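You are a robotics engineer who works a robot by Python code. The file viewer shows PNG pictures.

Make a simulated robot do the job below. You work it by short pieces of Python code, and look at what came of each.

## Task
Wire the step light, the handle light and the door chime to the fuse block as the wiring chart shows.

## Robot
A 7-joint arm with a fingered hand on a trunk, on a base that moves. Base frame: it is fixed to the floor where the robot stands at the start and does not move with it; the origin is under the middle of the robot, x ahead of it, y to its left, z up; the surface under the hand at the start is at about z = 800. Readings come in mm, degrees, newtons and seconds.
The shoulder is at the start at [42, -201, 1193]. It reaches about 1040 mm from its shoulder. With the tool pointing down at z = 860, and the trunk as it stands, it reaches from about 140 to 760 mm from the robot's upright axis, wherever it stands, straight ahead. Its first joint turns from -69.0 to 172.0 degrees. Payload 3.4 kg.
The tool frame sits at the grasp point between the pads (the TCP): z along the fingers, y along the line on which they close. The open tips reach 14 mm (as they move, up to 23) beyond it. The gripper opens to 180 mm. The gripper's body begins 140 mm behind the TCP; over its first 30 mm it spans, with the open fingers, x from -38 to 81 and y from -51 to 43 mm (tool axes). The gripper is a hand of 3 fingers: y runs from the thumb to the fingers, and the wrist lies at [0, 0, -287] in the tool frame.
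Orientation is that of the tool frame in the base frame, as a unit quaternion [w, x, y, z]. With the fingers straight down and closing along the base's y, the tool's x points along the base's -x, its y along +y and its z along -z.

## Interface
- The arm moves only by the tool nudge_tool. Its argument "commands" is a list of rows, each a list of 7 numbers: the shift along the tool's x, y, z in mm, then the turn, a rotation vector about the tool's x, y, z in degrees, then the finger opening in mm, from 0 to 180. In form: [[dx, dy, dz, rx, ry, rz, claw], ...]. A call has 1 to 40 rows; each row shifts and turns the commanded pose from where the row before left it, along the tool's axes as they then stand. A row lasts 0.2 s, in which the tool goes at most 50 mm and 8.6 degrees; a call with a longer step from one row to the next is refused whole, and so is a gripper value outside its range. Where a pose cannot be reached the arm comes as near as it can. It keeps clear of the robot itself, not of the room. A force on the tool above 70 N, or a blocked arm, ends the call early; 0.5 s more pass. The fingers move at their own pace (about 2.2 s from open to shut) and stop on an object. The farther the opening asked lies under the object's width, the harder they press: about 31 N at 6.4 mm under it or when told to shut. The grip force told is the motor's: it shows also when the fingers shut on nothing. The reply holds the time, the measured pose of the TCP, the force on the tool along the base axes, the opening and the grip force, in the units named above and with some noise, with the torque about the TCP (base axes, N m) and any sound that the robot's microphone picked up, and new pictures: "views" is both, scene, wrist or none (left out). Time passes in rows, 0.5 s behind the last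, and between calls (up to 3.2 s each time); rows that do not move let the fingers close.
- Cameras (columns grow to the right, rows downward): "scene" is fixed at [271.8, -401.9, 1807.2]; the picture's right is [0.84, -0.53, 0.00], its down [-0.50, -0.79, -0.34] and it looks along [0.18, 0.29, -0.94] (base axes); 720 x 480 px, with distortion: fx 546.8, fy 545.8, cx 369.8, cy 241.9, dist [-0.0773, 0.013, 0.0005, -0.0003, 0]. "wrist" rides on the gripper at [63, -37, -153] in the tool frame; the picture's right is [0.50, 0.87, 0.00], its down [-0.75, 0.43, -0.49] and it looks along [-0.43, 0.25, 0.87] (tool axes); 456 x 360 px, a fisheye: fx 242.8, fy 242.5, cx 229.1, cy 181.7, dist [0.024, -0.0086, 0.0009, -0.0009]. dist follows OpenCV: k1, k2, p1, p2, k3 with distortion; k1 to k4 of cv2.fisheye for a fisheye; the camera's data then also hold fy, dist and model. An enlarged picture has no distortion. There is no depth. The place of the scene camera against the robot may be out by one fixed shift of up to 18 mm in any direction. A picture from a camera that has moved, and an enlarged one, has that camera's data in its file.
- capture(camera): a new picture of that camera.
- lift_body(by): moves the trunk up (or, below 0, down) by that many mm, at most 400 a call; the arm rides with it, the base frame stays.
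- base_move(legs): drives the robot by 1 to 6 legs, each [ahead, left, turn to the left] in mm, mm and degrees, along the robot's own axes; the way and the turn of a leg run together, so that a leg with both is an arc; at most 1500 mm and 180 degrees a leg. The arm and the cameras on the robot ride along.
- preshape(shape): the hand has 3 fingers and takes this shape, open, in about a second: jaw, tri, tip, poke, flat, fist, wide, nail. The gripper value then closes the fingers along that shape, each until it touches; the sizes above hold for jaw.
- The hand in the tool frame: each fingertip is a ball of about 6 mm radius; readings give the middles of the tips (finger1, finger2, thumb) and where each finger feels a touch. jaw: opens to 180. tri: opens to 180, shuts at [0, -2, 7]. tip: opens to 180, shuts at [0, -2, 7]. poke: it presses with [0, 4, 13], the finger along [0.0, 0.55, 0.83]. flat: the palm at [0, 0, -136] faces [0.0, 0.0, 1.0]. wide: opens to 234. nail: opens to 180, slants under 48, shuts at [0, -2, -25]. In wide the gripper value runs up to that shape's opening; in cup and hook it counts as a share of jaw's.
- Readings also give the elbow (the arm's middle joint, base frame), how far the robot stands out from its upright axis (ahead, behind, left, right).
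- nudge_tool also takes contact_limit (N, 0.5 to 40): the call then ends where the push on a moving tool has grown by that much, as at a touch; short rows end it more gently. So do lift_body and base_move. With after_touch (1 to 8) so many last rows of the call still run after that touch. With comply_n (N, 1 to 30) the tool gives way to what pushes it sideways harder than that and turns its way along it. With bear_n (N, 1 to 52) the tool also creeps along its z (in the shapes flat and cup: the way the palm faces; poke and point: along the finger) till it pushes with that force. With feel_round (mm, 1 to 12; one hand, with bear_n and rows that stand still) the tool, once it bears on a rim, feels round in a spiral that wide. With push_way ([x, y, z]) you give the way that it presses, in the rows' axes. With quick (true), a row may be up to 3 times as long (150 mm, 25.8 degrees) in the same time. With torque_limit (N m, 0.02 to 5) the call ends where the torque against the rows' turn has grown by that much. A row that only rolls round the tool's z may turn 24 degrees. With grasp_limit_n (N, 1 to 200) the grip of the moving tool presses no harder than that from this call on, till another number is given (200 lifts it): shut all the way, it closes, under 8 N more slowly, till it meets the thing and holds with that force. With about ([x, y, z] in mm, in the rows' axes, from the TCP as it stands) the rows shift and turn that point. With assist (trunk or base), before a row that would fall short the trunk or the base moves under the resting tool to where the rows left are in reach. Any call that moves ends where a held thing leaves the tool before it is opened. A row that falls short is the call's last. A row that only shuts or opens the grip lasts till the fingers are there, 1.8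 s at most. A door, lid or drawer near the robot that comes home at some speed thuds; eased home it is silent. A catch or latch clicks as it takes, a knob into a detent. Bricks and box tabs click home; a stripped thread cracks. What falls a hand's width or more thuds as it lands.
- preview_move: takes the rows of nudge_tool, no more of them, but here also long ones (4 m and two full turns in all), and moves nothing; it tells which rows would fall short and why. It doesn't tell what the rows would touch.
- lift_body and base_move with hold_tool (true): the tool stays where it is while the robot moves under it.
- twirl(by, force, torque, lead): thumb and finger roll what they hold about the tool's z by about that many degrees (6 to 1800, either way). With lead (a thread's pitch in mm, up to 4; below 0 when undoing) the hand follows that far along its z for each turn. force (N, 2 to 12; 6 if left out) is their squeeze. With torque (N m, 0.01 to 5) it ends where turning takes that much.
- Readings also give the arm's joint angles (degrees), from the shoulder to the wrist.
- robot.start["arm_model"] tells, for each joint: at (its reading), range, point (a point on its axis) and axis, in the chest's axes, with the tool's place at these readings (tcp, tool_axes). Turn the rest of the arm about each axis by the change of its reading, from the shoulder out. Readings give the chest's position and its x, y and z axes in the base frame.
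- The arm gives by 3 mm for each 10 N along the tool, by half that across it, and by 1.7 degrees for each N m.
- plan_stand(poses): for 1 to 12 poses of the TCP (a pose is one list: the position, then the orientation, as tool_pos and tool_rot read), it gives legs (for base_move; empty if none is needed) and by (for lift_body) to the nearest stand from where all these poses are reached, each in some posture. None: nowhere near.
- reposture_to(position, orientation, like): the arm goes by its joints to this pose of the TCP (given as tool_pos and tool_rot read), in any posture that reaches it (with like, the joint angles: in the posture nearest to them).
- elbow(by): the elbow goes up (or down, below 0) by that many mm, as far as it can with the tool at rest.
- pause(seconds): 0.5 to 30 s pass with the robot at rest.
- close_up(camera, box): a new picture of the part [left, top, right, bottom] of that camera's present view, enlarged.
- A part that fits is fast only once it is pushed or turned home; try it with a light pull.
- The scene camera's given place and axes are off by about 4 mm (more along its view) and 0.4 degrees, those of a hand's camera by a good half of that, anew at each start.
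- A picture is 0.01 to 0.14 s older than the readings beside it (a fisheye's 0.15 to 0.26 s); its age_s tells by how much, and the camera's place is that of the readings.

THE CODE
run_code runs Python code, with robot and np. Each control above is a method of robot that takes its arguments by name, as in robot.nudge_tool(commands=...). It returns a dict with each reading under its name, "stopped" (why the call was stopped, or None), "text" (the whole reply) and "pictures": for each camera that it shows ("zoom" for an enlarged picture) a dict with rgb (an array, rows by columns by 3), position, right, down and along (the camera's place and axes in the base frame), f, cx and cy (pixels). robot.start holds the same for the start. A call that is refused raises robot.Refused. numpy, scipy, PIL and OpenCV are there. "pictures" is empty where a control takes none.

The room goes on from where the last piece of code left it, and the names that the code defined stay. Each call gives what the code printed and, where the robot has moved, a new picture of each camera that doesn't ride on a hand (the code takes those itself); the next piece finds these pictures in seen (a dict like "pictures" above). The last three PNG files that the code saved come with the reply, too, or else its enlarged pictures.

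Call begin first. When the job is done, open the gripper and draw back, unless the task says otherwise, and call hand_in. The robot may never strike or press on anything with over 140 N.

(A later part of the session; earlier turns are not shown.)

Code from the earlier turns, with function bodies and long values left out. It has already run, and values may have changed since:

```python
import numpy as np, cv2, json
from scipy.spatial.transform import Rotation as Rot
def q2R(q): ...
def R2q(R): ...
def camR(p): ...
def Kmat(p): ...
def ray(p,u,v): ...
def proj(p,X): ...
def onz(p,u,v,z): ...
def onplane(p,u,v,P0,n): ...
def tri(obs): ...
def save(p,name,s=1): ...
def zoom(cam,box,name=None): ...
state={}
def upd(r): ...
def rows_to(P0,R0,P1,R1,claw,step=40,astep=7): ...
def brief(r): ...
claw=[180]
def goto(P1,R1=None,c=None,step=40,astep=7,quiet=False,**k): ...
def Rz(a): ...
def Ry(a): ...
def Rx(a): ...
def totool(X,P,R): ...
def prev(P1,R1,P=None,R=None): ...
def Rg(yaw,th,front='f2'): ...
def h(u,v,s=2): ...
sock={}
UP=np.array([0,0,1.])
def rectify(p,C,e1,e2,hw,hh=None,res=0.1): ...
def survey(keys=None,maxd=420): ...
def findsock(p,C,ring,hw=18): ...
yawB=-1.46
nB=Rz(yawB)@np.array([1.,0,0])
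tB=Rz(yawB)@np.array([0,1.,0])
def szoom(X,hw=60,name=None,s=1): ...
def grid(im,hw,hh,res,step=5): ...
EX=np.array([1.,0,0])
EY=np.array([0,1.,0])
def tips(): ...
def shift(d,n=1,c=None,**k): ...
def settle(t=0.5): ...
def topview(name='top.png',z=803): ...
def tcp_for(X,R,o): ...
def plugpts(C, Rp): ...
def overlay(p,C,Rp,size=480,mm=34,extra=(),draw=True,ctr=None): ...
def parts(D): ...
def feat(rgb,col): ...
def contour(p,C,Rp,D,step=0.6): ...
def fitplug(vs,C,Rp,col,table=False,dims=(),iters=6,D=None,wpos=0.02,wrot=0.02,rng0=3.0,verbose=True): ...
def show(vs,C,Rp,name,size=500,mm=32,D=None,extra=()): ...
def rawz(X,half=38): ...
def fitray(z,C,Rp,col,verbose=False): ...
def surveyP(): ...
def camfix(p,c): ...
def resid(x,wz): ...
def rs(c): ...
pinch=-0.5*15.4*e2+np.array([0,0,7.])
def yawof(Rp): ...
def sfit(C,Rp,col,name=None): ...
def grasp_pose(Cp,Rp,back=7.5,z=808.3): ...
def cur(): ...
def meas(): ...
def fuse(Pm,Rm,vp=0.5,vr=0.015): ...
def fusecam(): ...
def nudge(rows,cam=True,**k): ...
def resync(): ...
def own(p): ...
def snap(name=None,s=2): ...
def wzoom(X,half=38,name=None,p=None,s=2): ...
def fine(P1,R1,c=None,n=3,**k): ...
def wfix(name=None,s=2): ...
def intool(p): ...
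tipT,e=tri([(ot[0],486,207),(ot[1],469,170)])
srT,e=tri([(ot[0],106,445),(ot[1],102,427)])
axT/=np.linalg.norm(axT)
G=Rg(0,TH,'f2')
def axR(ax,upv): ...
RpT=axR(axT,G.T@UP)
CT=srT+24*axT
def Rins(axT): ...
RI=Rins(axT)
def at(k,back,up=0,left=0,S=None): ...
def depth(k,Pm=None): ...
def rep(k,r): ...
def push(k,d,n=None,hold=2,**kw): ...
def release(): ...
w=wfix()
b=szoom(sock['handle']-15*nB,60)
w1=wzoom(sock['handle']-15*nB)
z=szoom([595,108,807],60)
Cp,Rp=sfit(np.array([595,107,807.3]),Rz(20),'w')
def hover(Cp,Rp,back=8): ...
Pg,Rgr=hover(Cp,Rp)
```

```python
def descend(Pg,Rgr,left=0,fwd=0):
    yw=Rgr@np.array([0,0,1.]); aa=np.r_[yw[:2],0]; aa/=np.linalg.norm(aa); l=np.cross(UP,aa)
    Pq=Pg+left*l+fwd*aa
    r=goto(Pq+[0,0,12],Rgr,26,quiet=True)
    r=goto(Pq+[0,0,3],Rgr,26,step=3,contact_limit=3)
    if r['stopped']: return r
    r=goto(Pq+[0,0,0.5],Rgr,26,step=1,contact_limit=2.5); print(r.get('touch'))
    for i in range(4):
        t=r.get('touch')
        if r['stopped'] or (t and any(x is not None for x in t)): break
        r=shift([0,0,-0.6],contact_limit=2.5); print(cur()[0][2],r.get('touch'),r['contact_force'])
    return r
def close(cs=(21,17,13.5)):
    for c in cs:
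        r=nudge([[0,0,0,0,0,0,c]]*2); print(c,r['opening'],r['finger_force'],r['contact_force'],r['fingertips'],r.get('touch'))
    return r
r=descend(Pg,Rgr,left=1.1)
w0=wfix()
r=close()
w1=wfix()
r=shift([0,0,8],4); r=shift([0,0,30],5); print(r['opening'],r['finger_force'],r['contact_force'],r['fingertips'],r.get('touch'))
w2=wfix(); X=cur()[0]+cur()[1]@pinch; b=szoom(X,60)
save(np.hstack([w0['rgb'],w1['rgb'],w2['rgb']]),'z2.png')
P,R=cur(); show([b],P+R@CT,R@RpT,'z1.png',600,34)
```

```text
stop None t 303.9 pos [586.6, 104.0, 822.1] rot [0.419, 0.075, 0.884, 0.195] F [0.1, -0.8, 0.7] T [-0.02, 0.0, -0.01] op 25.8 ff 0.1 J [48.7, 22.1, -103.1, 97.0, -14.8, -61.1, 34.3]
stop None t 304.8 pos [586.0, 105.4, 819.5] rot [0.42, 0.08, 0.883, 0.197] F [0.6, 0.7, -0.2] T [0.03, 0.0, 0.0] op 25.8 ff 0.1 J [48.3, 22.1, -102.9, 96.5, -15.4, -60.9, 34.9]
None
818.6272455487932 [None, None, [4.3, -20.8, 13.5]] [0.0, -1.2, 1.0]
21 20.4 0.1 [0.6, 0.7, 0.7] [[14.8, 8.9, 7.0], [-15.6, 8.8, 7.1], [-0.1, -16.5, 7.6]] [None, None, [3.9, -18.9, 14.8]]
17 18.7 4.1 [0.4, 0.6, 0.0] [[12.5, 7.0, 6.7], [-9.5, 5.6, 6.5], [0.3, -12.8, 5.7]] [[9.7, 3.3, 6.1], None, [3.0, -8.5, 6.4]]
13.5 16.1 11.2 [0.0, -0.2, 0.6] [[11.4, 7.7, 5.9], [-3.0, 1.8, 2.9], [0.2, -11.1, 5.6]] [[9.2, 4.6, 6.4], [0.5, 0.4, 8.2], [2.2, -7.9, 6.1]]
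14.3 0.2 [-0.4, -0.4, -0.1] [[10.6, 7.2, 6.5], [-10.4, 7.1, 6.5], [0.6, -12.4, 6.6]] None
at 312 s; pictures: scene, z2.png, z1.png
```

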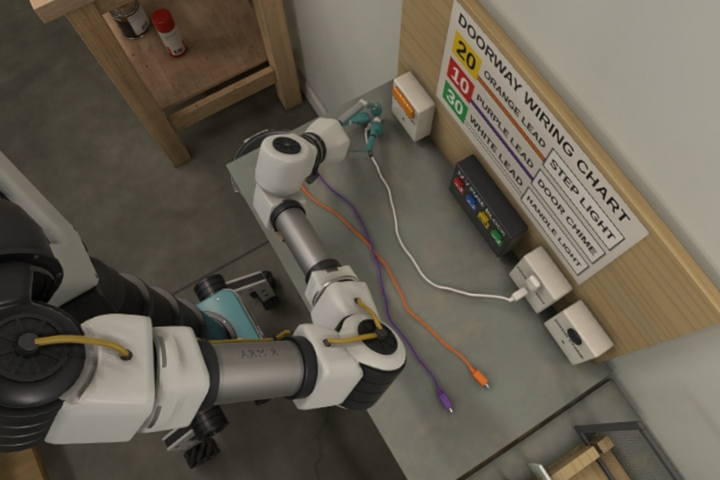

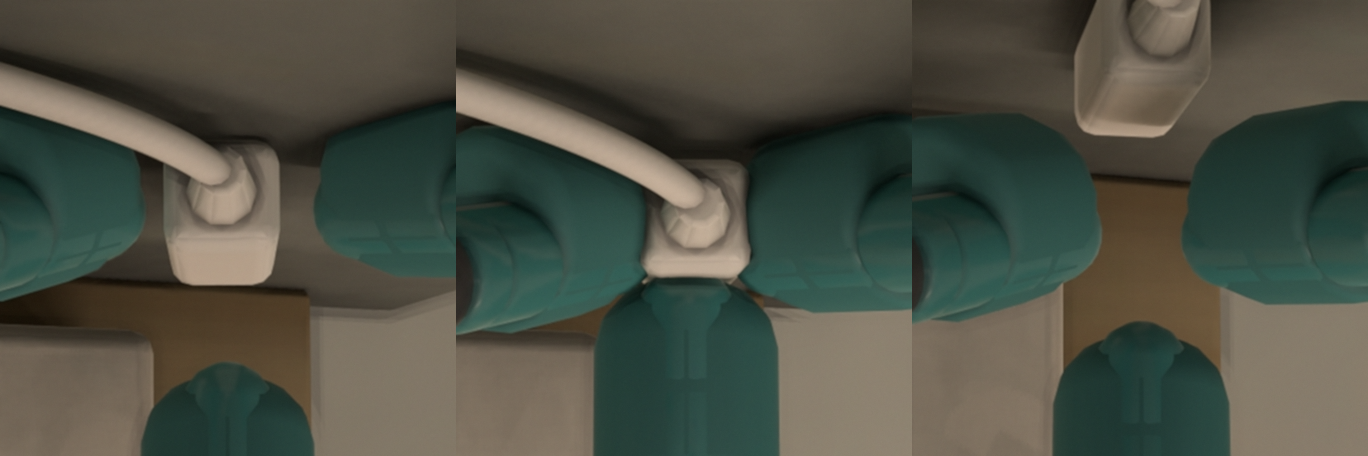

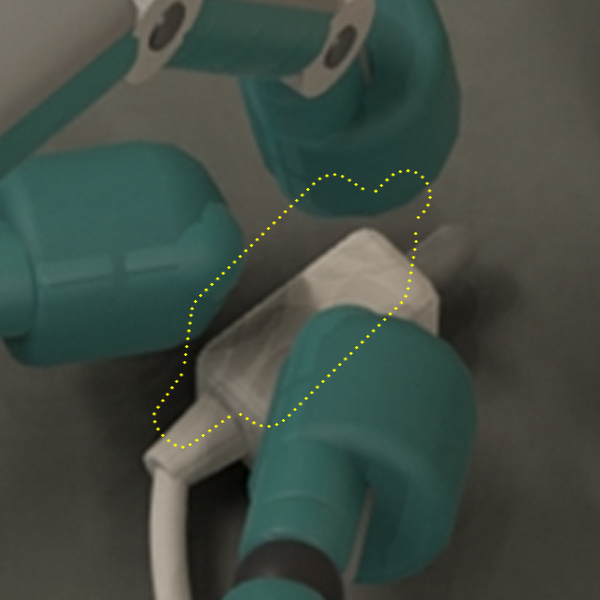

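```python
print(cur()[0],state['stopped'],state.get('heard'))
r=shift([-25,-10,45],3,c=26)
z=szoom([600,108,807],60)
save(grid(rectify(z,[600,108,812],-EY,EX,40,35,.125),40,35,.125),'z1.png')
a=wzoom([600,108,807],38,'z2.png',s=1.3)
```

```text
[585.99 105.95 834.11] stopped in row 4: the held thing left the tool; the commanded pose is now the measured one snap
at 313 s; pictures: scene, z1.png, z2.png
```

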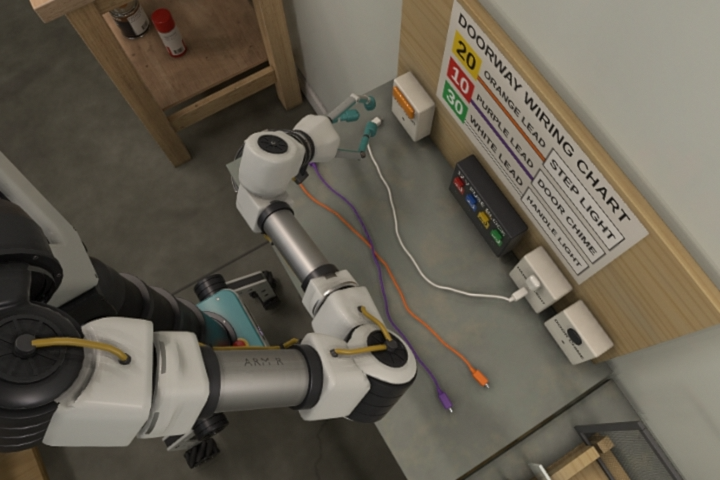

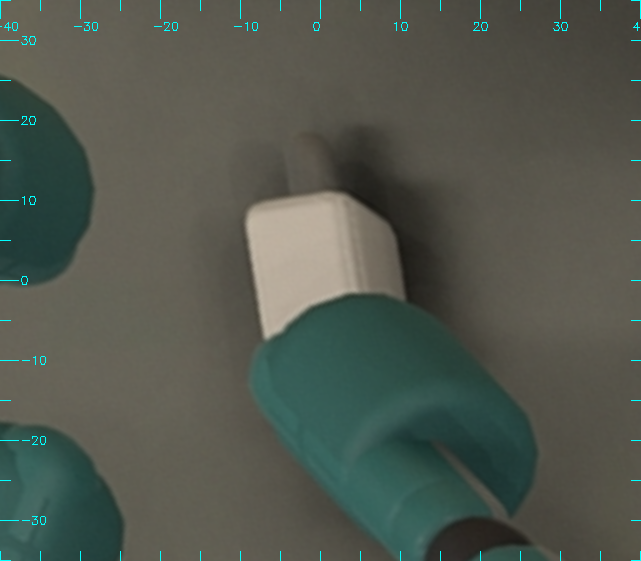

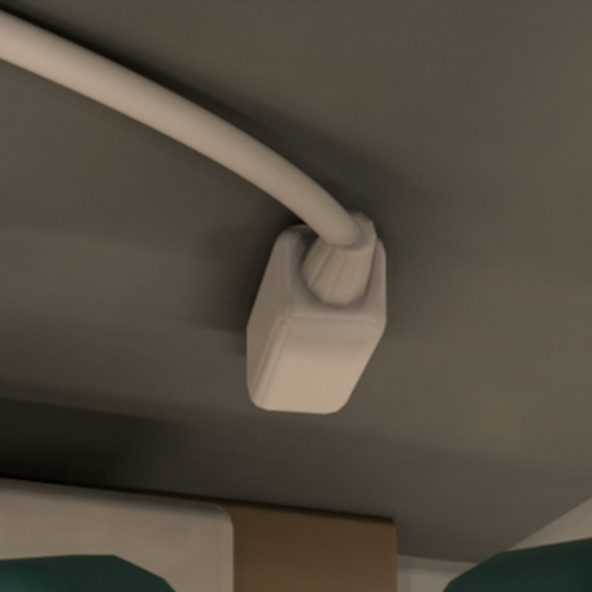

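```python
def upd(r):
    if 'tool_pos' in r:
        state.clear(); state.update({k:v for k,v in r.items() if k not in('pictures','text')})
    return r
r=shift([-30,20,15],2)
Cp,Rp=sfit(np.array([596,107,807.3]),Rz(7),'w')
Pg,Rgr=hover(Cp,Rp)
```

```text
fit C [596.78 108.58 807.32] yaw,pitch(down+),roll [ 9.07 -0.06 -0.12] n [145] med 0.09 {}
score 29.3
every row is in reach
stop None t 315.0 pos [586.6, 106.1, 879.3] rot [0.434, 0.161, 0.873, 0.155] F [0.1, 0.1, 0.5] T [-0.03, -0.03, 0.0] op 26.7 ff 0.0 J [49.8, 17.5, -98.9, 102.4, -9.0, -78.7, 34.1]
[303.5, -285.6, 1073.9]
fine 0 [-0.68 -0.24  0.17] None elbow [300.3, -282.6, 1063.2] F [-0.5, 0.0, 0.6]
fine 1 [-0.21 -0.07 -0.14] None elbow [294.6, -276.6, 1062.6] F [-0.5, -0.2, -0.2]
[47.2, 16.2, -101.2, 95.4, -12.9, -74.3, 37.6]
at 317 s; pictures: scene, z1.png
```

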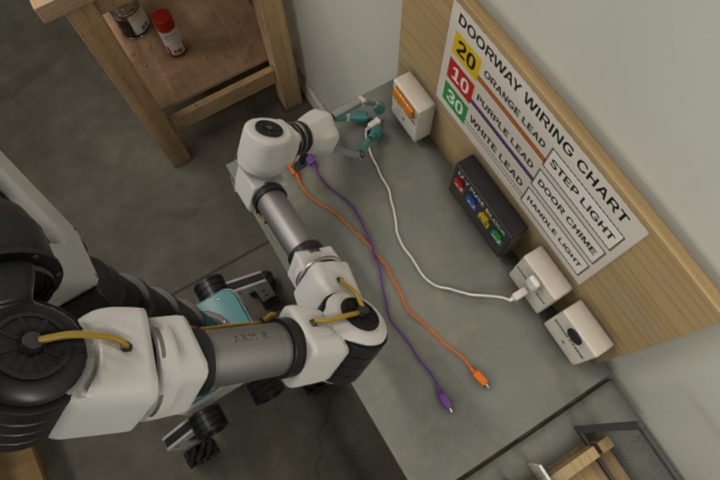

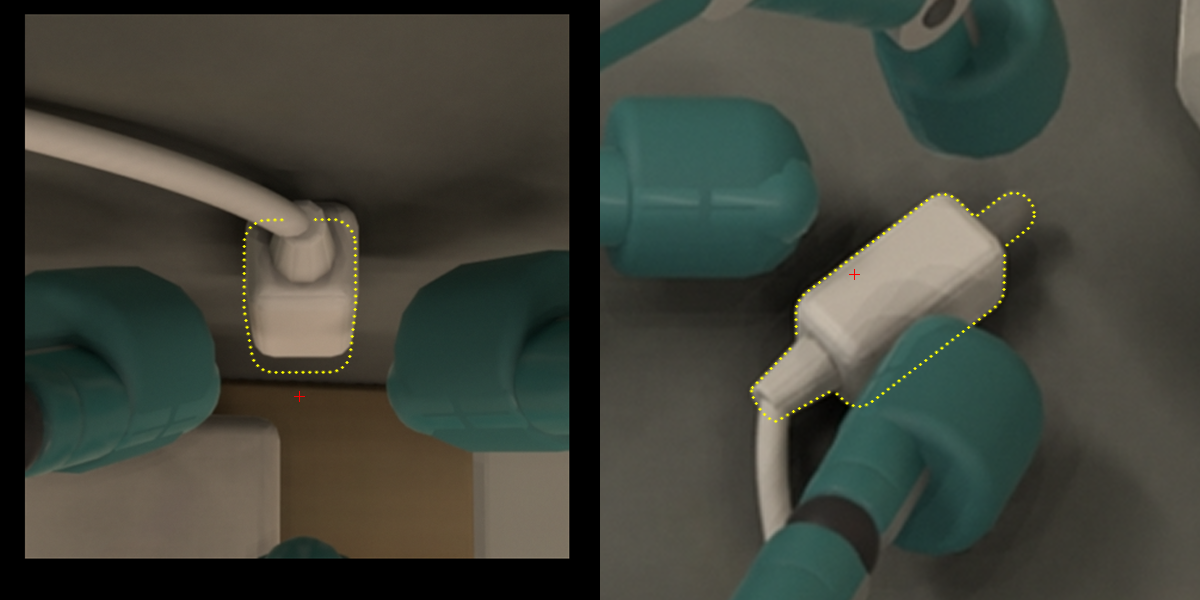

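```python
def seat(fz=1.5,maxd=4):
    d=0
    while d<maxd:
        P,R=cur(); dd=R.T@np.array([0,0,-0.6]); c=claw[0]
        r=nudge([[*dd,0,0,0,c],[0,0,0,0,0,0,c],[0,0,0,0,0,0,c],[0,0,0,0,0,0,c]],cam=False); d+=0.6
        print('  z',round(cur()[0][2],1),r['mean force'],r.get('touch'))
        if r['mean force'][2]>fz: break
    return r
r=descend(Pg,Rgr)
r=seat(1.2)
w0=wfix()
P,R=cur(); dn=R.T@(-UP)
r=nudge([[*(dn*0.8),0,0,0,21],[0,0,0,0,0,0,21],[0,0,0,0,0,0,21]]); print(r['opening'],r['finger_force'],r['mean force'],r['fingertips'],r.get('touch'))
w1=wfix()
r=nudge([[*(dn*0.8),0,0,0,17],[0,0,0,0,0,0,17],[0,0,0,0,0,0,17]]); print(r['opening'],r['finger_force'],r['mean force'],r['fingertips'],r.get('touch'))
w2=wfix()
save(np.hstack([w0['rgb'],w1['rgb'],w2['rgb']]),'z2.png')
```

```text
stop None t 318.7 pos [588.4, 107.6, 822.5] rot [0.436, 0.162, 0.872, 0.152] F [-0.5, -0.5, -0.4] T [0.0, -0.01, -0.01] op 26.7 ff 0.0 J [46.5, 15.9, -101.4, 93.8, -13.7, -73.1, 38.2]
stop None t 319.6 pos [587.1, 107.1, 818.8] rot [0.436, 0.162, 0.872, 0.152] F [0.0, 0.6, 2.1] T [-0.01, 0.0, 0.01] op 27.3 ff 0.1 J [46.4, 15.8, -101.5, 93.3, -13.9, -72.8, 38.4]
[None, None, [3.6, -21.2, 13.8]]
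  z 818.5 [0.05, -0.44, 1.9] [None, None, [4.0, -20.4, 13.9]]
18.8 0.7 [-0.05, -0.11, 1.13] [[13.4, 7.4, 7.1], [-13.1, 7.2, 7.1], [-0.4, -14.2, 6.9]] [[18.6, 7.3, 7.0], None, [2.6, -8.9, 7.2]]
14.5 0.6 [-0.26, 0.13, 0.2] [[11.9, 8.4, 6.5], [-9.5, 4.7, 6.7], [-0.3, -13.5, 6.9]] [[10.7, 3.6, 7.2], None, [1.7, -9.0, 7.9]]
at 323 s; pictures: scene, z2.png
```

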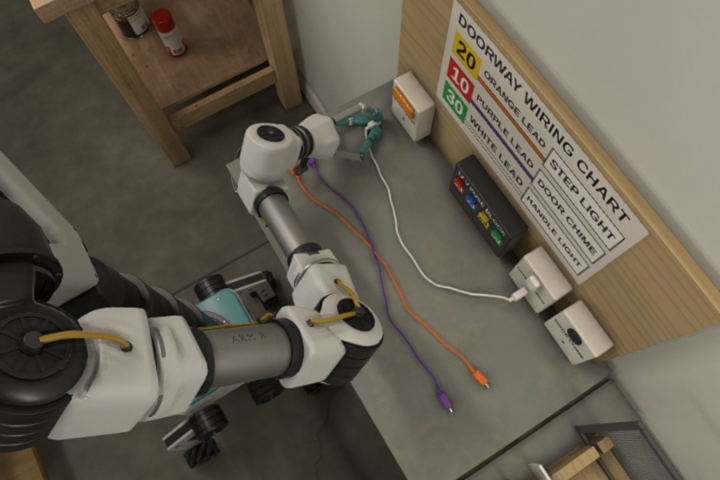

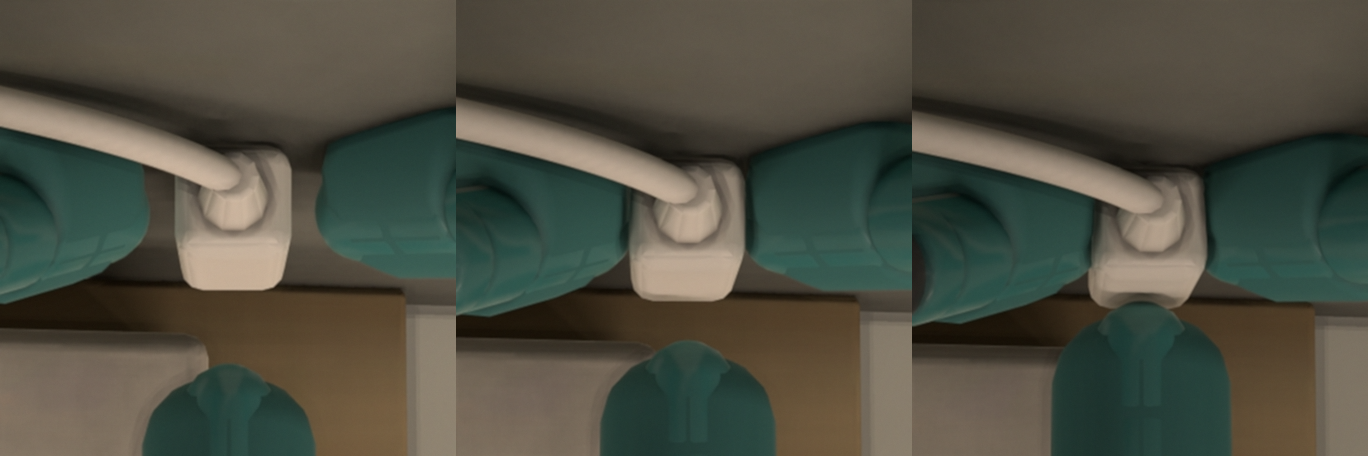

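```python
ims=[]
for c in (15.5,14):
    r=nudge([[*(dn*0.6),0,0,0,c],[0,0,0,0,0,0,c],[0,0,0,0,0,0,c],[0,0,0,0,0,0,c]]); print(c,r['opening'],r['finger_force'],r['mean force'],r['fingertips'],r.get('touch'))
    ims.append(wfix()['rgb'])
    if r['finger_force']>6: break
save(np.hstack(ims),'z2.png')
```

```text
15.5 15.8 0.0 [0.17, 0.4, 1.43] [[12.8, 9.0, 6.9], [-10.4, 5.9, 6.7], [-0.3, -13.5, 6.9]] [[13.1, 5.7, 7.2], None, [2.4, -12.0, 11.1]]
14 14.4 0.2 [-1.07, -0.3, 2.67] [[12.5, 7.4, 8.0], [-10.4, 6.3, 7.1], [-0.5, -13.8, 7.1]] [[11.7, 3.7, 7.5], None, [3.1, -13.1, 12.8]]
at 325 s; pictures: scene, z2.png
```

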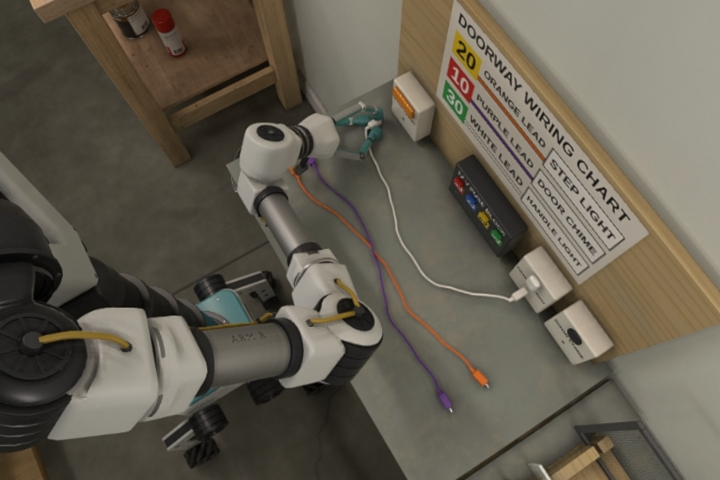

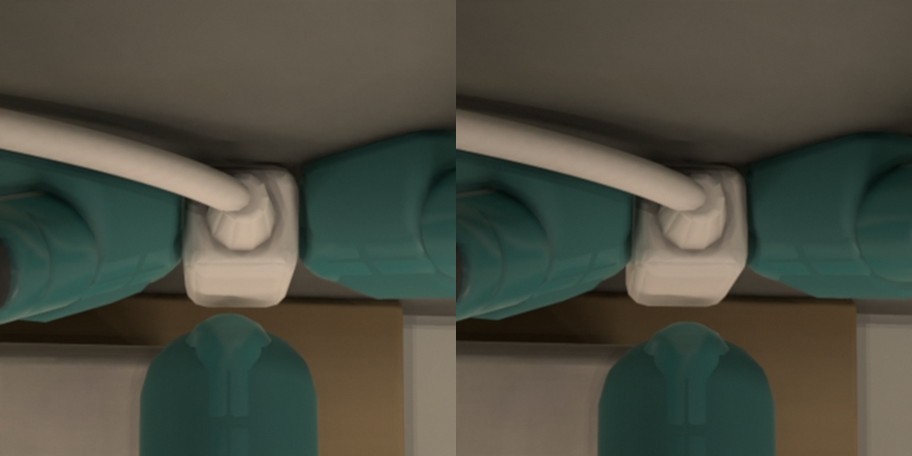

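```python
r=nudge([[0,0,0,0,0,0,0]]*3,grasp_limit_n=7); print(r['opening'],r['finger_force'],r['mean force'],r['fingertips'],r.get('touch'))
w0=wfix()
r=settle(1); print(r['opening'],r['finger_force'],r['mean force'],r['fingertips'],r.get('touch'))
w1=wfix()
save(np.hstack([w0['rgb'],w1['rgb']]),'z2.png',1.3)
```

```text
11.6 7.1 [-0.49, -0.08, 2.75] [[9.3, 6.1, 6.4], [-6.2, 4.3, 6.3], [0.2, -11.9, 7.3]] [[8.5, 3.4, 7.1], [-4.0, 3.0, 11.4], [2.1, -8.8, 6.7]]
11.6 6.3 [0.22, 0.19, 2.78] [[9.3, 6.1, 6.4], [-6.2, 4.3, 6.3], [0.2, -11.9, 7.3]] [[7.9, 4.0, 7.3], [-4.5, 2.7, 11.2], [2.2, -8.5, 6.8]]
at 327 s; pictures: scene, z2.png
```

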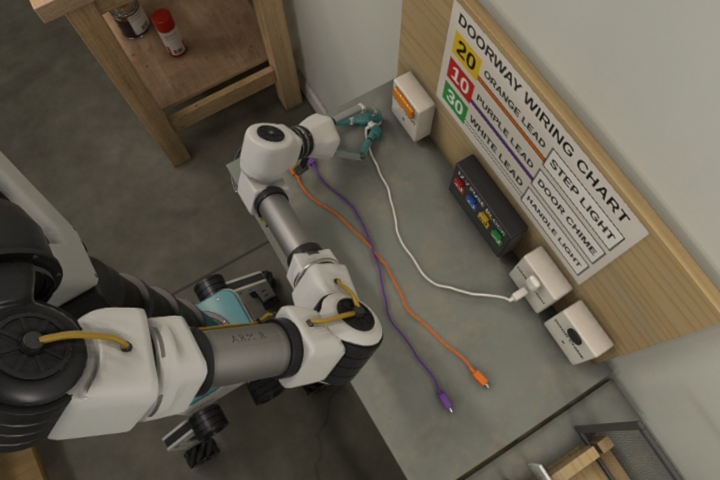

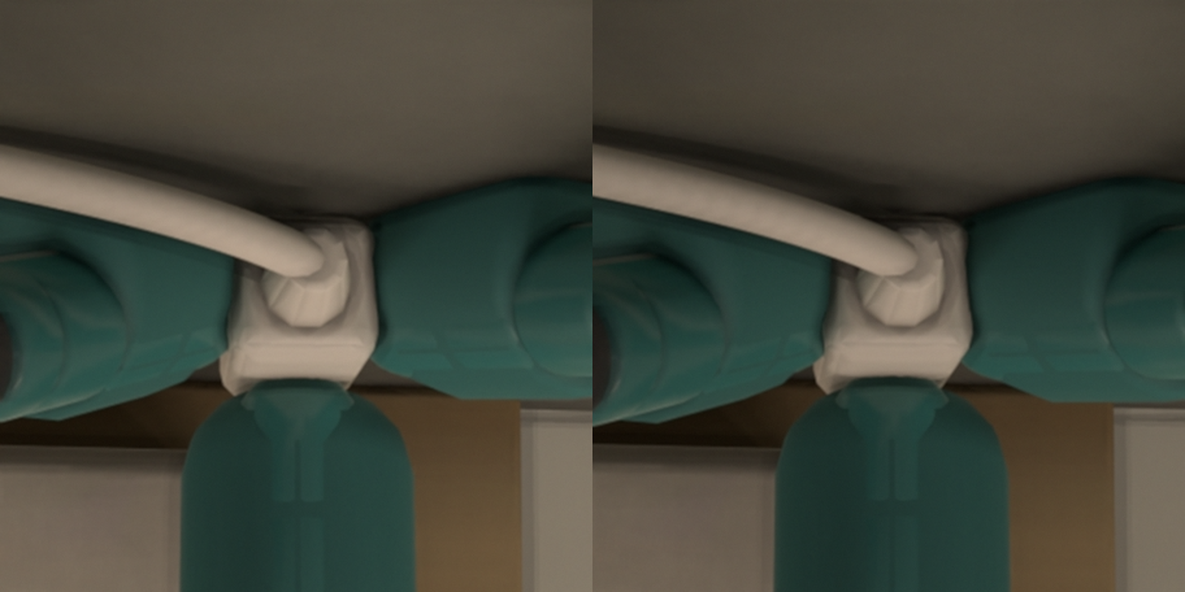

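```python
def gstat(r): print(r['stopped'],r['opening'],r['finger_force'],r['contact_force'],r['fingertips'],r.get('touch'))
r=shift([0,0,6],3); gstat(r); w0=wfix()
r=settle(2); gstat(r); w1=wfix()
if r['finger_force']>3:
    r=shift([0,0,14],4); gstat(r)
w2=wfix()
save(np.hstack([w0['rgb'],w1['rgb'],w2['rgb']]),'z2.png')
X=cur()[0]+cur()[1]@pinch; b=szoom(X,60,'z1.png')
```

```text
None 11.6 4.9 [0.4, 0.6, -0.8] [[11.0, 7.1, 7.4], [-4.6, 3.3, 5.9], [-0.3, -13.0, 7.0]] [[8.9, 2.9, 7.0], [-0.8, 1.2, 8.9], [1.2, -8.4, 6.7]]
None 10.9 5.3 [-0.1, -0.1, -0.3] [[11.2, 5.7, 7.0], [-4.6, 1.7, 6.8], [-0.3, -13.0, 7.0]] [[8.8, 3.5, 6.8], [-1.6, 0.3, 8.3], [3.3, -10.5, 7.5]]
None 12.4 5.0 [-0.6, 0.9, 0.4] [[11.2, 5.7, 7.0], [-5.4, 2.1, 6.5], [-0.3, -13.0, 7.0]] [[9.3, 2.2, 7.4], [-2.1, 0.3, 9.6], [2.4, -9.2, 6.7]]
at 332 s; pictures: scene, z2.png, z1.png
```

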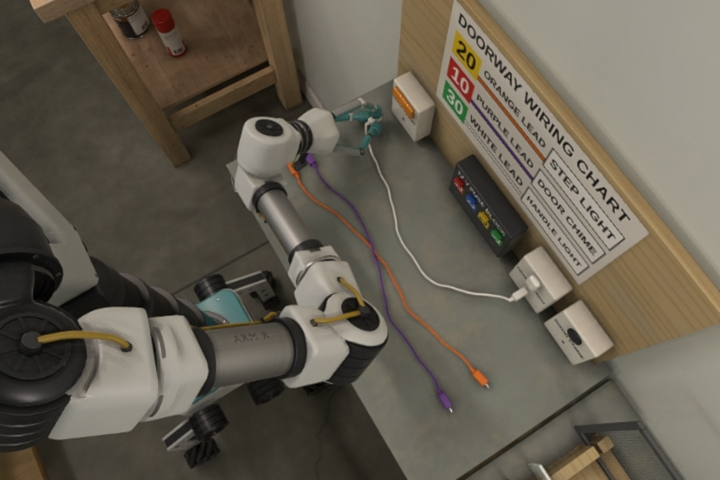

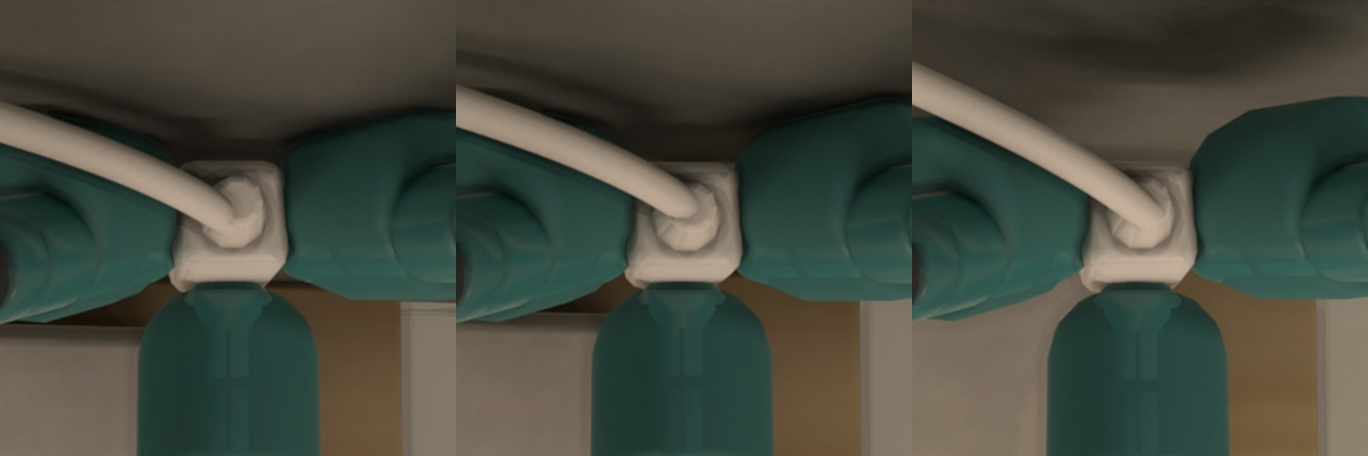

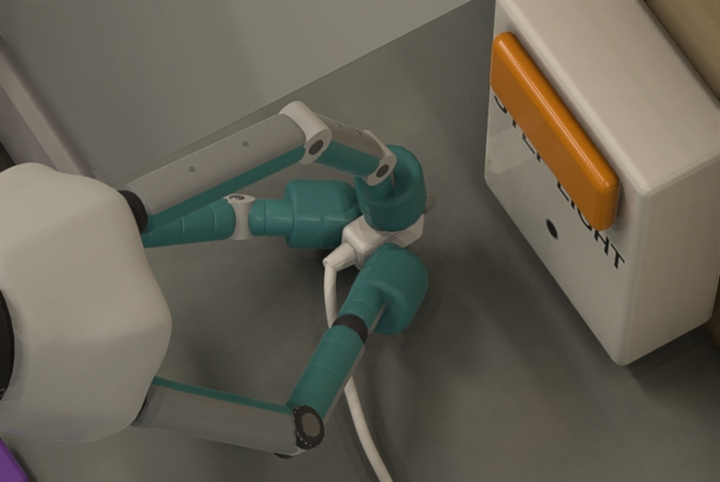

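```python
Rb=Rg(0,60,'f2')
def carry(X,R,step=12,**k):
    r=goto(np.array(X,float)-R@pinch,R,step=step,astep=4,quiet=True,**k); gstat(r); print('  elbow',r['elbow'],r['joint angles']); return r
def rollviews(X0,Rb,rolls=(-35,35),yaw=0):
    hv=[]; ax=Rz(yaw)@EX
    for roll in rolls:
        Rr=Rot.from_rotvec(np.radians(roll)*ax).as_matrix()@Rb
        pr=prev(X0-Rr@pinch,Rr)
        if 'every row' not in pr['text']: continue
        r=fine(X0-Rr@pinch,Rr,astep=6,n=2); hv.append(szoom(X0,60))
        if r['stopped']: break
    ov=[overlay(v,X0+8*ax,Rp,600,30,draw=False) for v in hv]
    save(np.hstack([o['rgb'] for o in ov]),'z1.png')
    return [intool(o) for o in ov]
prev(np.array([570,-200,875])-Rb@pinch,Rb)
r=carry([580,80,860],Rb)
if not r['stopped']: r=carry([575,-60,865],Rb)
if not r['stopped']: r=carry([565,-215,875],Rb)
topview()
if not r['stopped']:
    ot=rollviews(np.array([560,-225,885.]),Rb)
    w2=wfix('z2.png',1.3)
```

```text
every row is in reach
None 12.8 4.8 [-0.3, 0.6, -0.2] [[11.2, 5.7, 7.0], [-5.4, 2.1, 6.5], [0.2, -12.7, 5.7]] [[8.4, 3.4, 7.0], [-2.2, 0.1, 8.7], [1.6, -8.7, 6.5]]
  elbow [288.3, -272.0, 1051.5] [45.6, 15.5, -100.0, 98.7, -17.6, -86.3, 41.6]
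None 11.7 4.7 [0.4, 0.5, 0.9] [[11.2, 5.7, 7.0], [-5.9, 3.1, 7.8], [0.2, -12.7, 5.7]] [[9.7, 3.3, 7.1], [-2.0, 1.4, 8.6], [2.4, -9.4, 7.5]]
  elbow [255.4, -403.1, 1088.4] [46.2, 36.5, -100.9, 112.1, -21.3, -78.8, 43.6]
None 10.3 4.9 [0.3, 0.0, -0.7] [[9.8, 6.9, 7.8], [-4.2, 3.7, 5.9], [-0.2, -13.4, 6.4]] [[7.3, 2.7, 8.4], [-1.8, 0.6, 8.2], [2.0, -9.3, 6.8]]
  elbow [177.6, -514.1, 1167.5] [45.7, 59.6, -100.4, 118.5, -26.4, -63.7, 48.1]
every row is in reach
fine 1 [-0.15  0.09  0.33] None elbow [226.4, -464.2, 1130.0] F [-0.2, 0.5, -0.9]
every row is in reach
fine 1 [-0.03 -0.05 -0.11] None elbow [116.2, -552.5, 1196.1] F [-0.1, 0.7, -0.3]
at 345 s; pictures: scene, top.png, z1.png, z2.png
```

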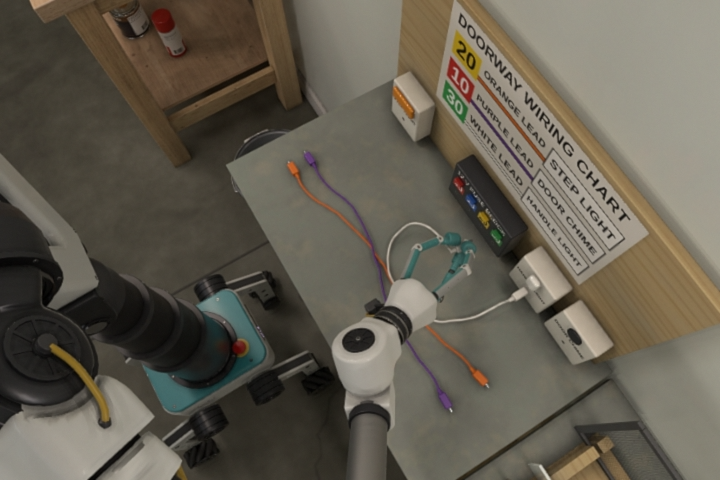

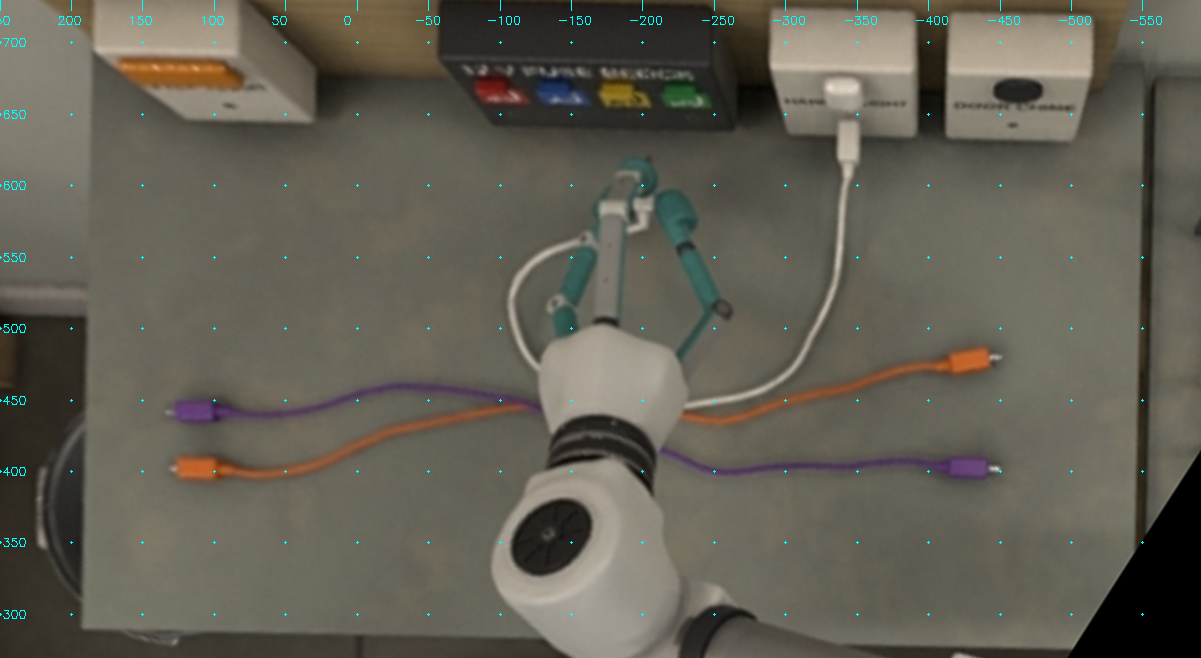

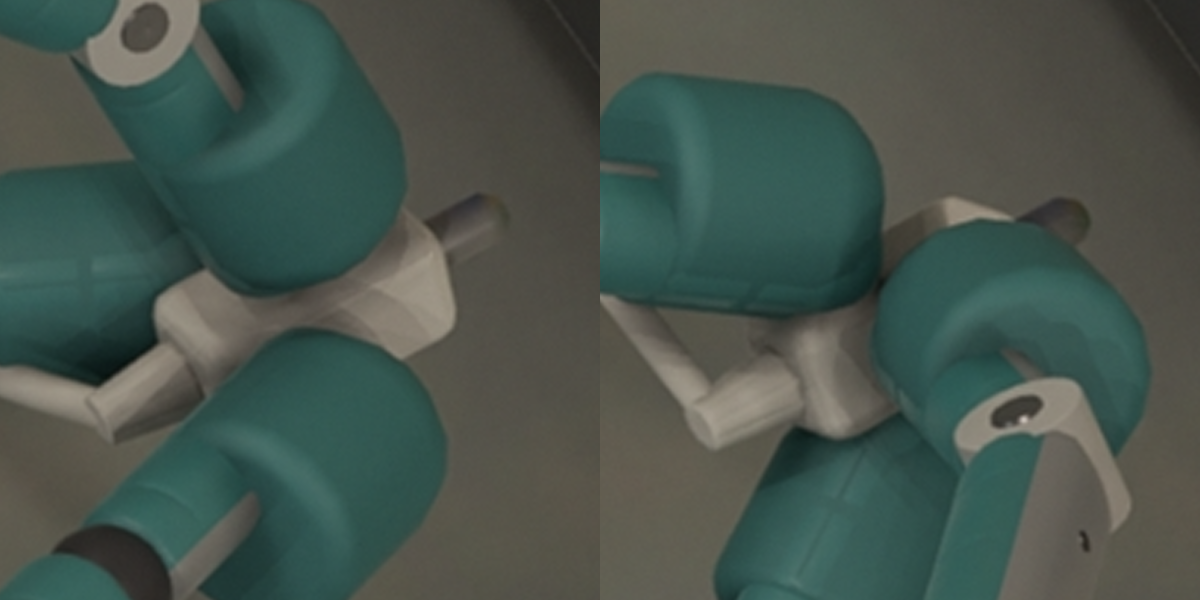

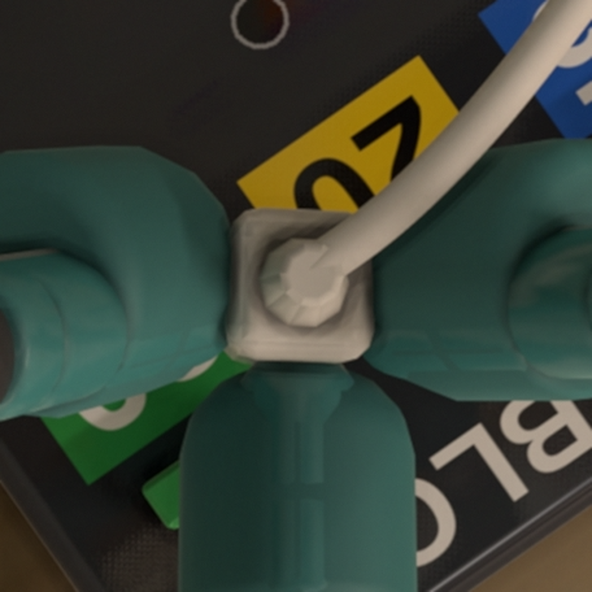

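```python
def inhand(ot,tp,sr):
    global tipT,srT,axT,RpT,CT,RI
    tipT,e1=tri([(o,*p) for o,p in zip(ot,tp)]); srT,e2_=tri([(o,*p) for o,p in zip(ot,sr)])
    axT=tipT-srT; L=np.linalg.norm(axT); axT/=L
    RpT=axR(axT,G.T@UP); CT=srT+24*axT; RI=Rins(axT); g=G@axT
    print('err',e1,e2_,'len',round(L,1),'tip',G@(tipT-pinch),'sr',G@(srT-pinch),'pitch',round(np.degrees(np.arcsin(g[2])),1),'yaw',round(np.degrees(np.arctan2(g[1],g[0])),1))
inhand(ot,[(508,208),(487,212)],[(100,420),(101,427)])
def look(k,ring,name='z1.png'):
    w=wfix(); X,s,r0,im=findsock(w,sock[k],ring,12); print('socket seen',X-sock[k],round(s,2))
    P,R=cur(); b=szoom(sock[k]-15*nB,60)
    show([w,b],P+R@CT,R@RpT,name,600,34,extra=[P+R@tipT,P+R@srT,sock[k]]); return w,b
prev(at('30',25,18),RI)
r=goto(at('30',40,25),RI,step=10,astep=5); gstat(r)
r=fine(at('30',12,17),RI,step=8,contact_limit=3)
w,b=look('30',True)
```

```text
err [0.28 0.28] [0.11 0.11] len 47.4 tip [30.53 -3.24 -4.28] sr [-16.38  -0.26   1.78] pitch -7.3 yaw -3.6
every row is in reach
stop None t 347.5 pos [559.8, -241.3, 880.1] rot [0.499, 0.206, 0.83, 0.139] F [0.3, -1.6, -0.8] T [0.01, 0.04, -0.01] op 10.1 ff 5.6 J [43.9, 63.3, -100.3, 116.1, -33.8, -58.2, 52.2]
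None 10.1 5.6 [0.3, -1.6, -0.8] [[9.8, 6.9, 7.8], [-4.3, 1.6, 6.6], [-0.2, -13.4, 6.4]] [[7.7, 2.7, 7.0], [0.0, 0.0, 8.7], [2.0, -9.1, 6.6]]
fine 2 [ 0.17 -0.02 -0.1 ] None elbow [167.6, -520.8, 1167.2] F [0.7, -0.5, 0.3]
socket seen [ 0.02  0.7  -0.2 ] 0.65
at 351 s; pictures: scene, z1.png
```

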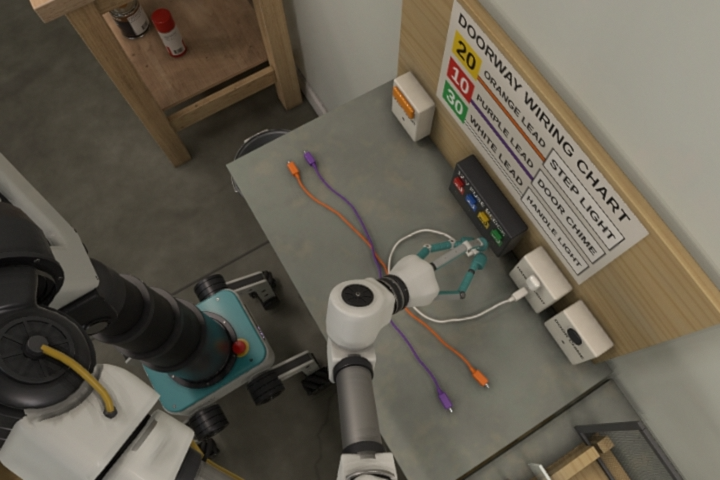

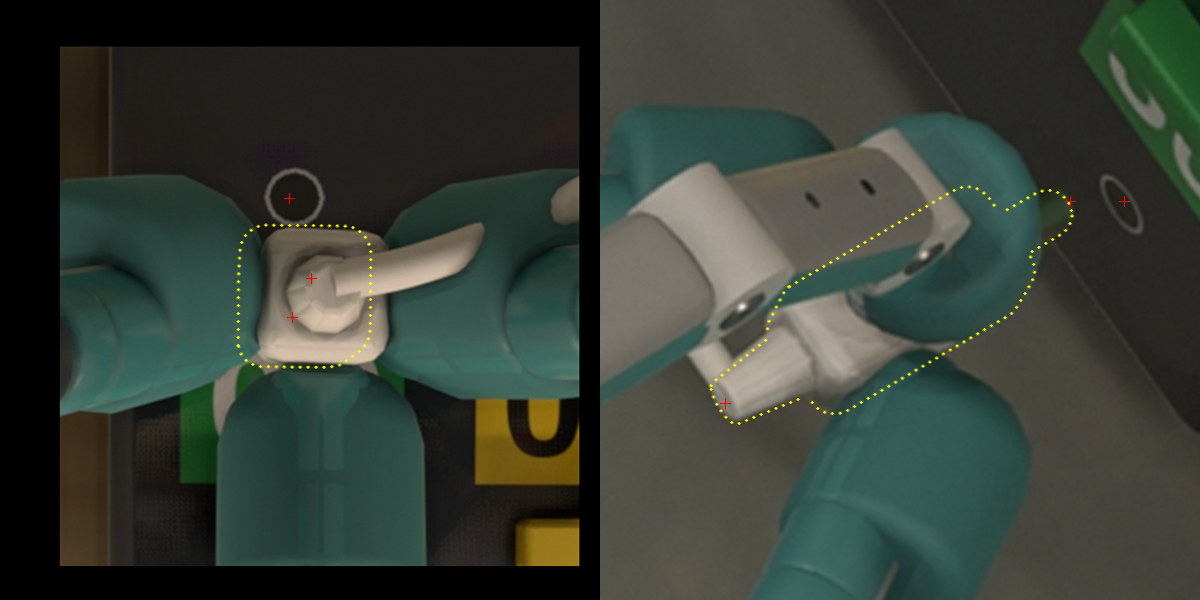

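```python
r=fine(at('30',4,0,-0.7),RI,step=6,contact_limit=3); rep('30',r)
r=push('30',4,hold=3,contact_limit=4)
r=push('30',2,hold=3,contact_limit=4)
r=push('30',1.5,hold=3,contact_limit=4)
w,b=look('30',True)
```

```text
fine 2 [ 0.2  -0.   -0.22] None elbow [173.4, -513.4, 1157.1] F [-0.2, 0.7, -0.2]
in,left,up est [-3.81 -0.72 -0.22] meas [-2.65 -1.14 -0.82] F [-0.2, 0.7, -0.2] T [0.01, -0.02, 0.0] ff 5.2 | None | []
in,left,up est [-0.11 -0.73 -0.12] meas [-1.07 -0.6   0.88] F [0.06, 0.21, -0.26] T [0.01, 0.0, 0.0] ff 4.7 | None | []
in,left,up est [ 1.79 -0.65 -0.04] meas [ 1.94 -0.72  0.28] F [-0.96, 0.07, 0.32] T [-0.02, -0.02, -0.04] ff 5.1 | None | []
in,left,up est [ 3.29 -0.65 -0.04] meas [ 2.76 -1.6   0.98] F [-2.29, -0.08, 0.81] T [0.01, -0.02, -0.02] ff 6.5 | None | []
socket seen [ 0.11  4.3  -3.4 ] 0.35
at 359 s; pictures: scene, z1.png
```

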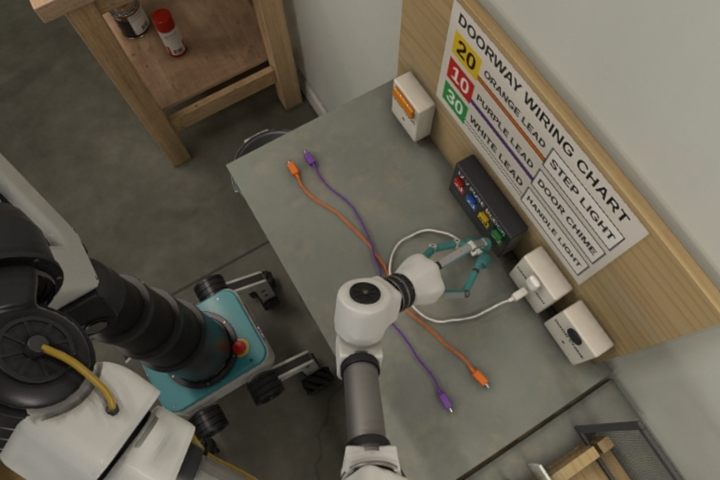

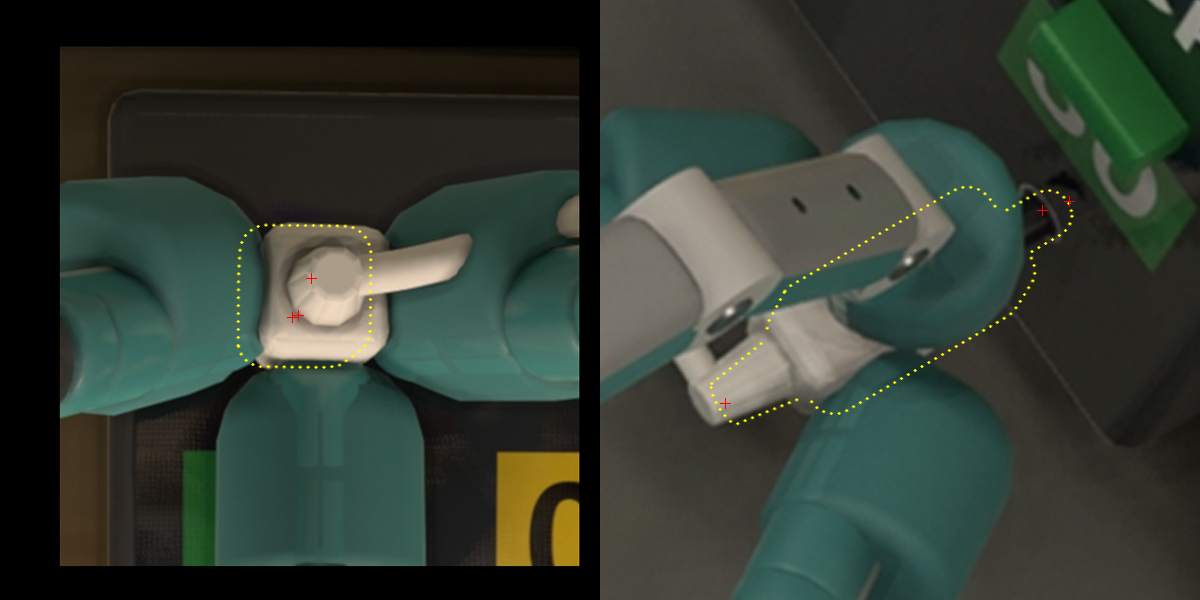

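```python
def bright(im,g=0.55): return (255*(im/255.)**g).astype(np.uint8)
o=overlay(b,sock['30']-6*nB,Rp,700,16,draw=False)
o2=overlay(w,cur()[0]+cur()[1]@CT,Rp,700,16,draw=False)
save(np.hstack([bright(o['rgb']),o2['rgb']]),'z1.png')
```

```text
at 359 s; pictures: z1.png
```

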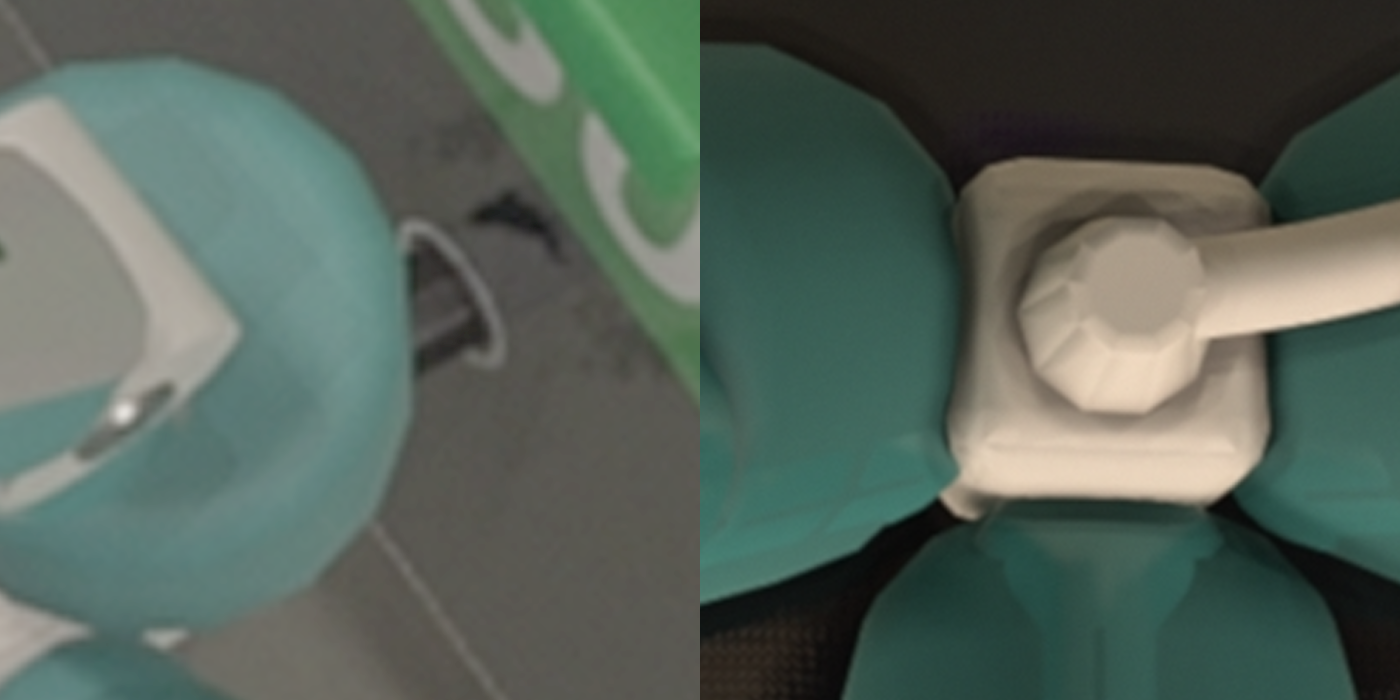

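```python
P,R=cur(); d=R.T@(-0.6*tB+1.0*nB)
r=nudge([[*d,0,0,0,0]]+[[0,0,0,0,0,0,0]]*3,grasp_limit_n=16); rep('30',r); gstat(r)
ims=[wfix()['rgb']]
def home(k,maxn=8,fmax=15,step=1.5):
    for i in range(maxn):
        r=push(k,step,hold=3)
        if 'heard' in r['text']: return True
        if -r['mean force'][0]>fmax or abs(r['mean force'][1])>5 or abs(r['mean force'][2])>6 or r['stopped']: break
    return False
ok=home('30'); gstat(state); print(ok)
w,b=look('30',True); ims.append(w['rgb']); save(np.hstack(ims),'z2.png')
```

```text
in,left,up est [ 3.8  -1.17 -0.08] meas [ 2.06 -0.5  -0.62] F [-2.05, 0.37, 2.15] T [0.0, -0.04, 0.01] ff 15.4 | None | []
None 9.2 15.4 [-1.6, -0.2, 1.7] [[9.0, 8.2, 7.2], [-1.5, 2.3, 5.7], [-0.3, -11.1, 5.2]] [[6.4, 5.0, 6.3], [-0.7, 1.9, 10.1], [1.4, -8.3, 7.5]]
in,left,up est [ 5.3  -1.17 -0.08] meas [3.94 0.15 1.16] F [-3.12, -0.02, 2.28] T [0.03, -0.04, 0.0] ff 16.0 | None | []
in,left,up est [ 6.8  -1.17 -0.08] meas [ 2.66 -0.88  0.86] F [-4.39, -0.55, 2.78] T [-0.05, -0.05, -0.03] ff 16.1 | None | []
in,left,up est [ 8.3  -1.17 -0.08] meas [ 5.96 -0.05  0.98] F [-5.65, -0.71, 3.89] T [0.0, -0.02, -0.01] ff 15.8 | None | []
in,left,up est [ 9.8  -1.17 -0.08] meas [ 5.42 -1.17  0.63] F [-8.56, -0.61, 4.18] T [-0.04, -0.02, -0.03] ff 16.6 | None | []
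in,left,up est [11.3  -1.17 -0.08] meas [ 5.61 -1.11  0.82] F [-9.23, -0.5, 3.72] T [-0.04, -0.04, -0.02] ff 16.3 | None | []
in,left,up est [12.8  -1.17 -0.08] meas [7.57 0.54 1.42] F [-10.56, -0.67, 4.27] T [-0.03, -0.02, 0.02] ff 16.2 | None | []
in,left,up est [14.3  -1.17 -0.08] meas [ 7.6  -0.56  1.42] F [-11.87, -0.82, 4.66] T [-0.03, 0.04, -0.03] ff 15.5 | None | []
in,left,up est [15.8  -1.17 -0.08] meas [10.57 -0.76  2.84] F [-9.33, -1.16, 4.44] T [-0.03, -0.04, -0.06] ff 15.8 | None | ['heard: snap']
None 9.5 15.8 [-8.8, -0.9, 4.7] [[9.0, 8.2, 7.2], [-2.0, 0.6, 5.2], [-0.3, -11.1, 5.2]] [[6.8, 3.8, 6.6], [-0.3, 1.6, 9.3], [0.4, -8.1, 7.2]]
True
socket seen [ 0.1  4.  -3.4] 0.32
at 370 s; pictures: scene, z1.png, z2.png
```

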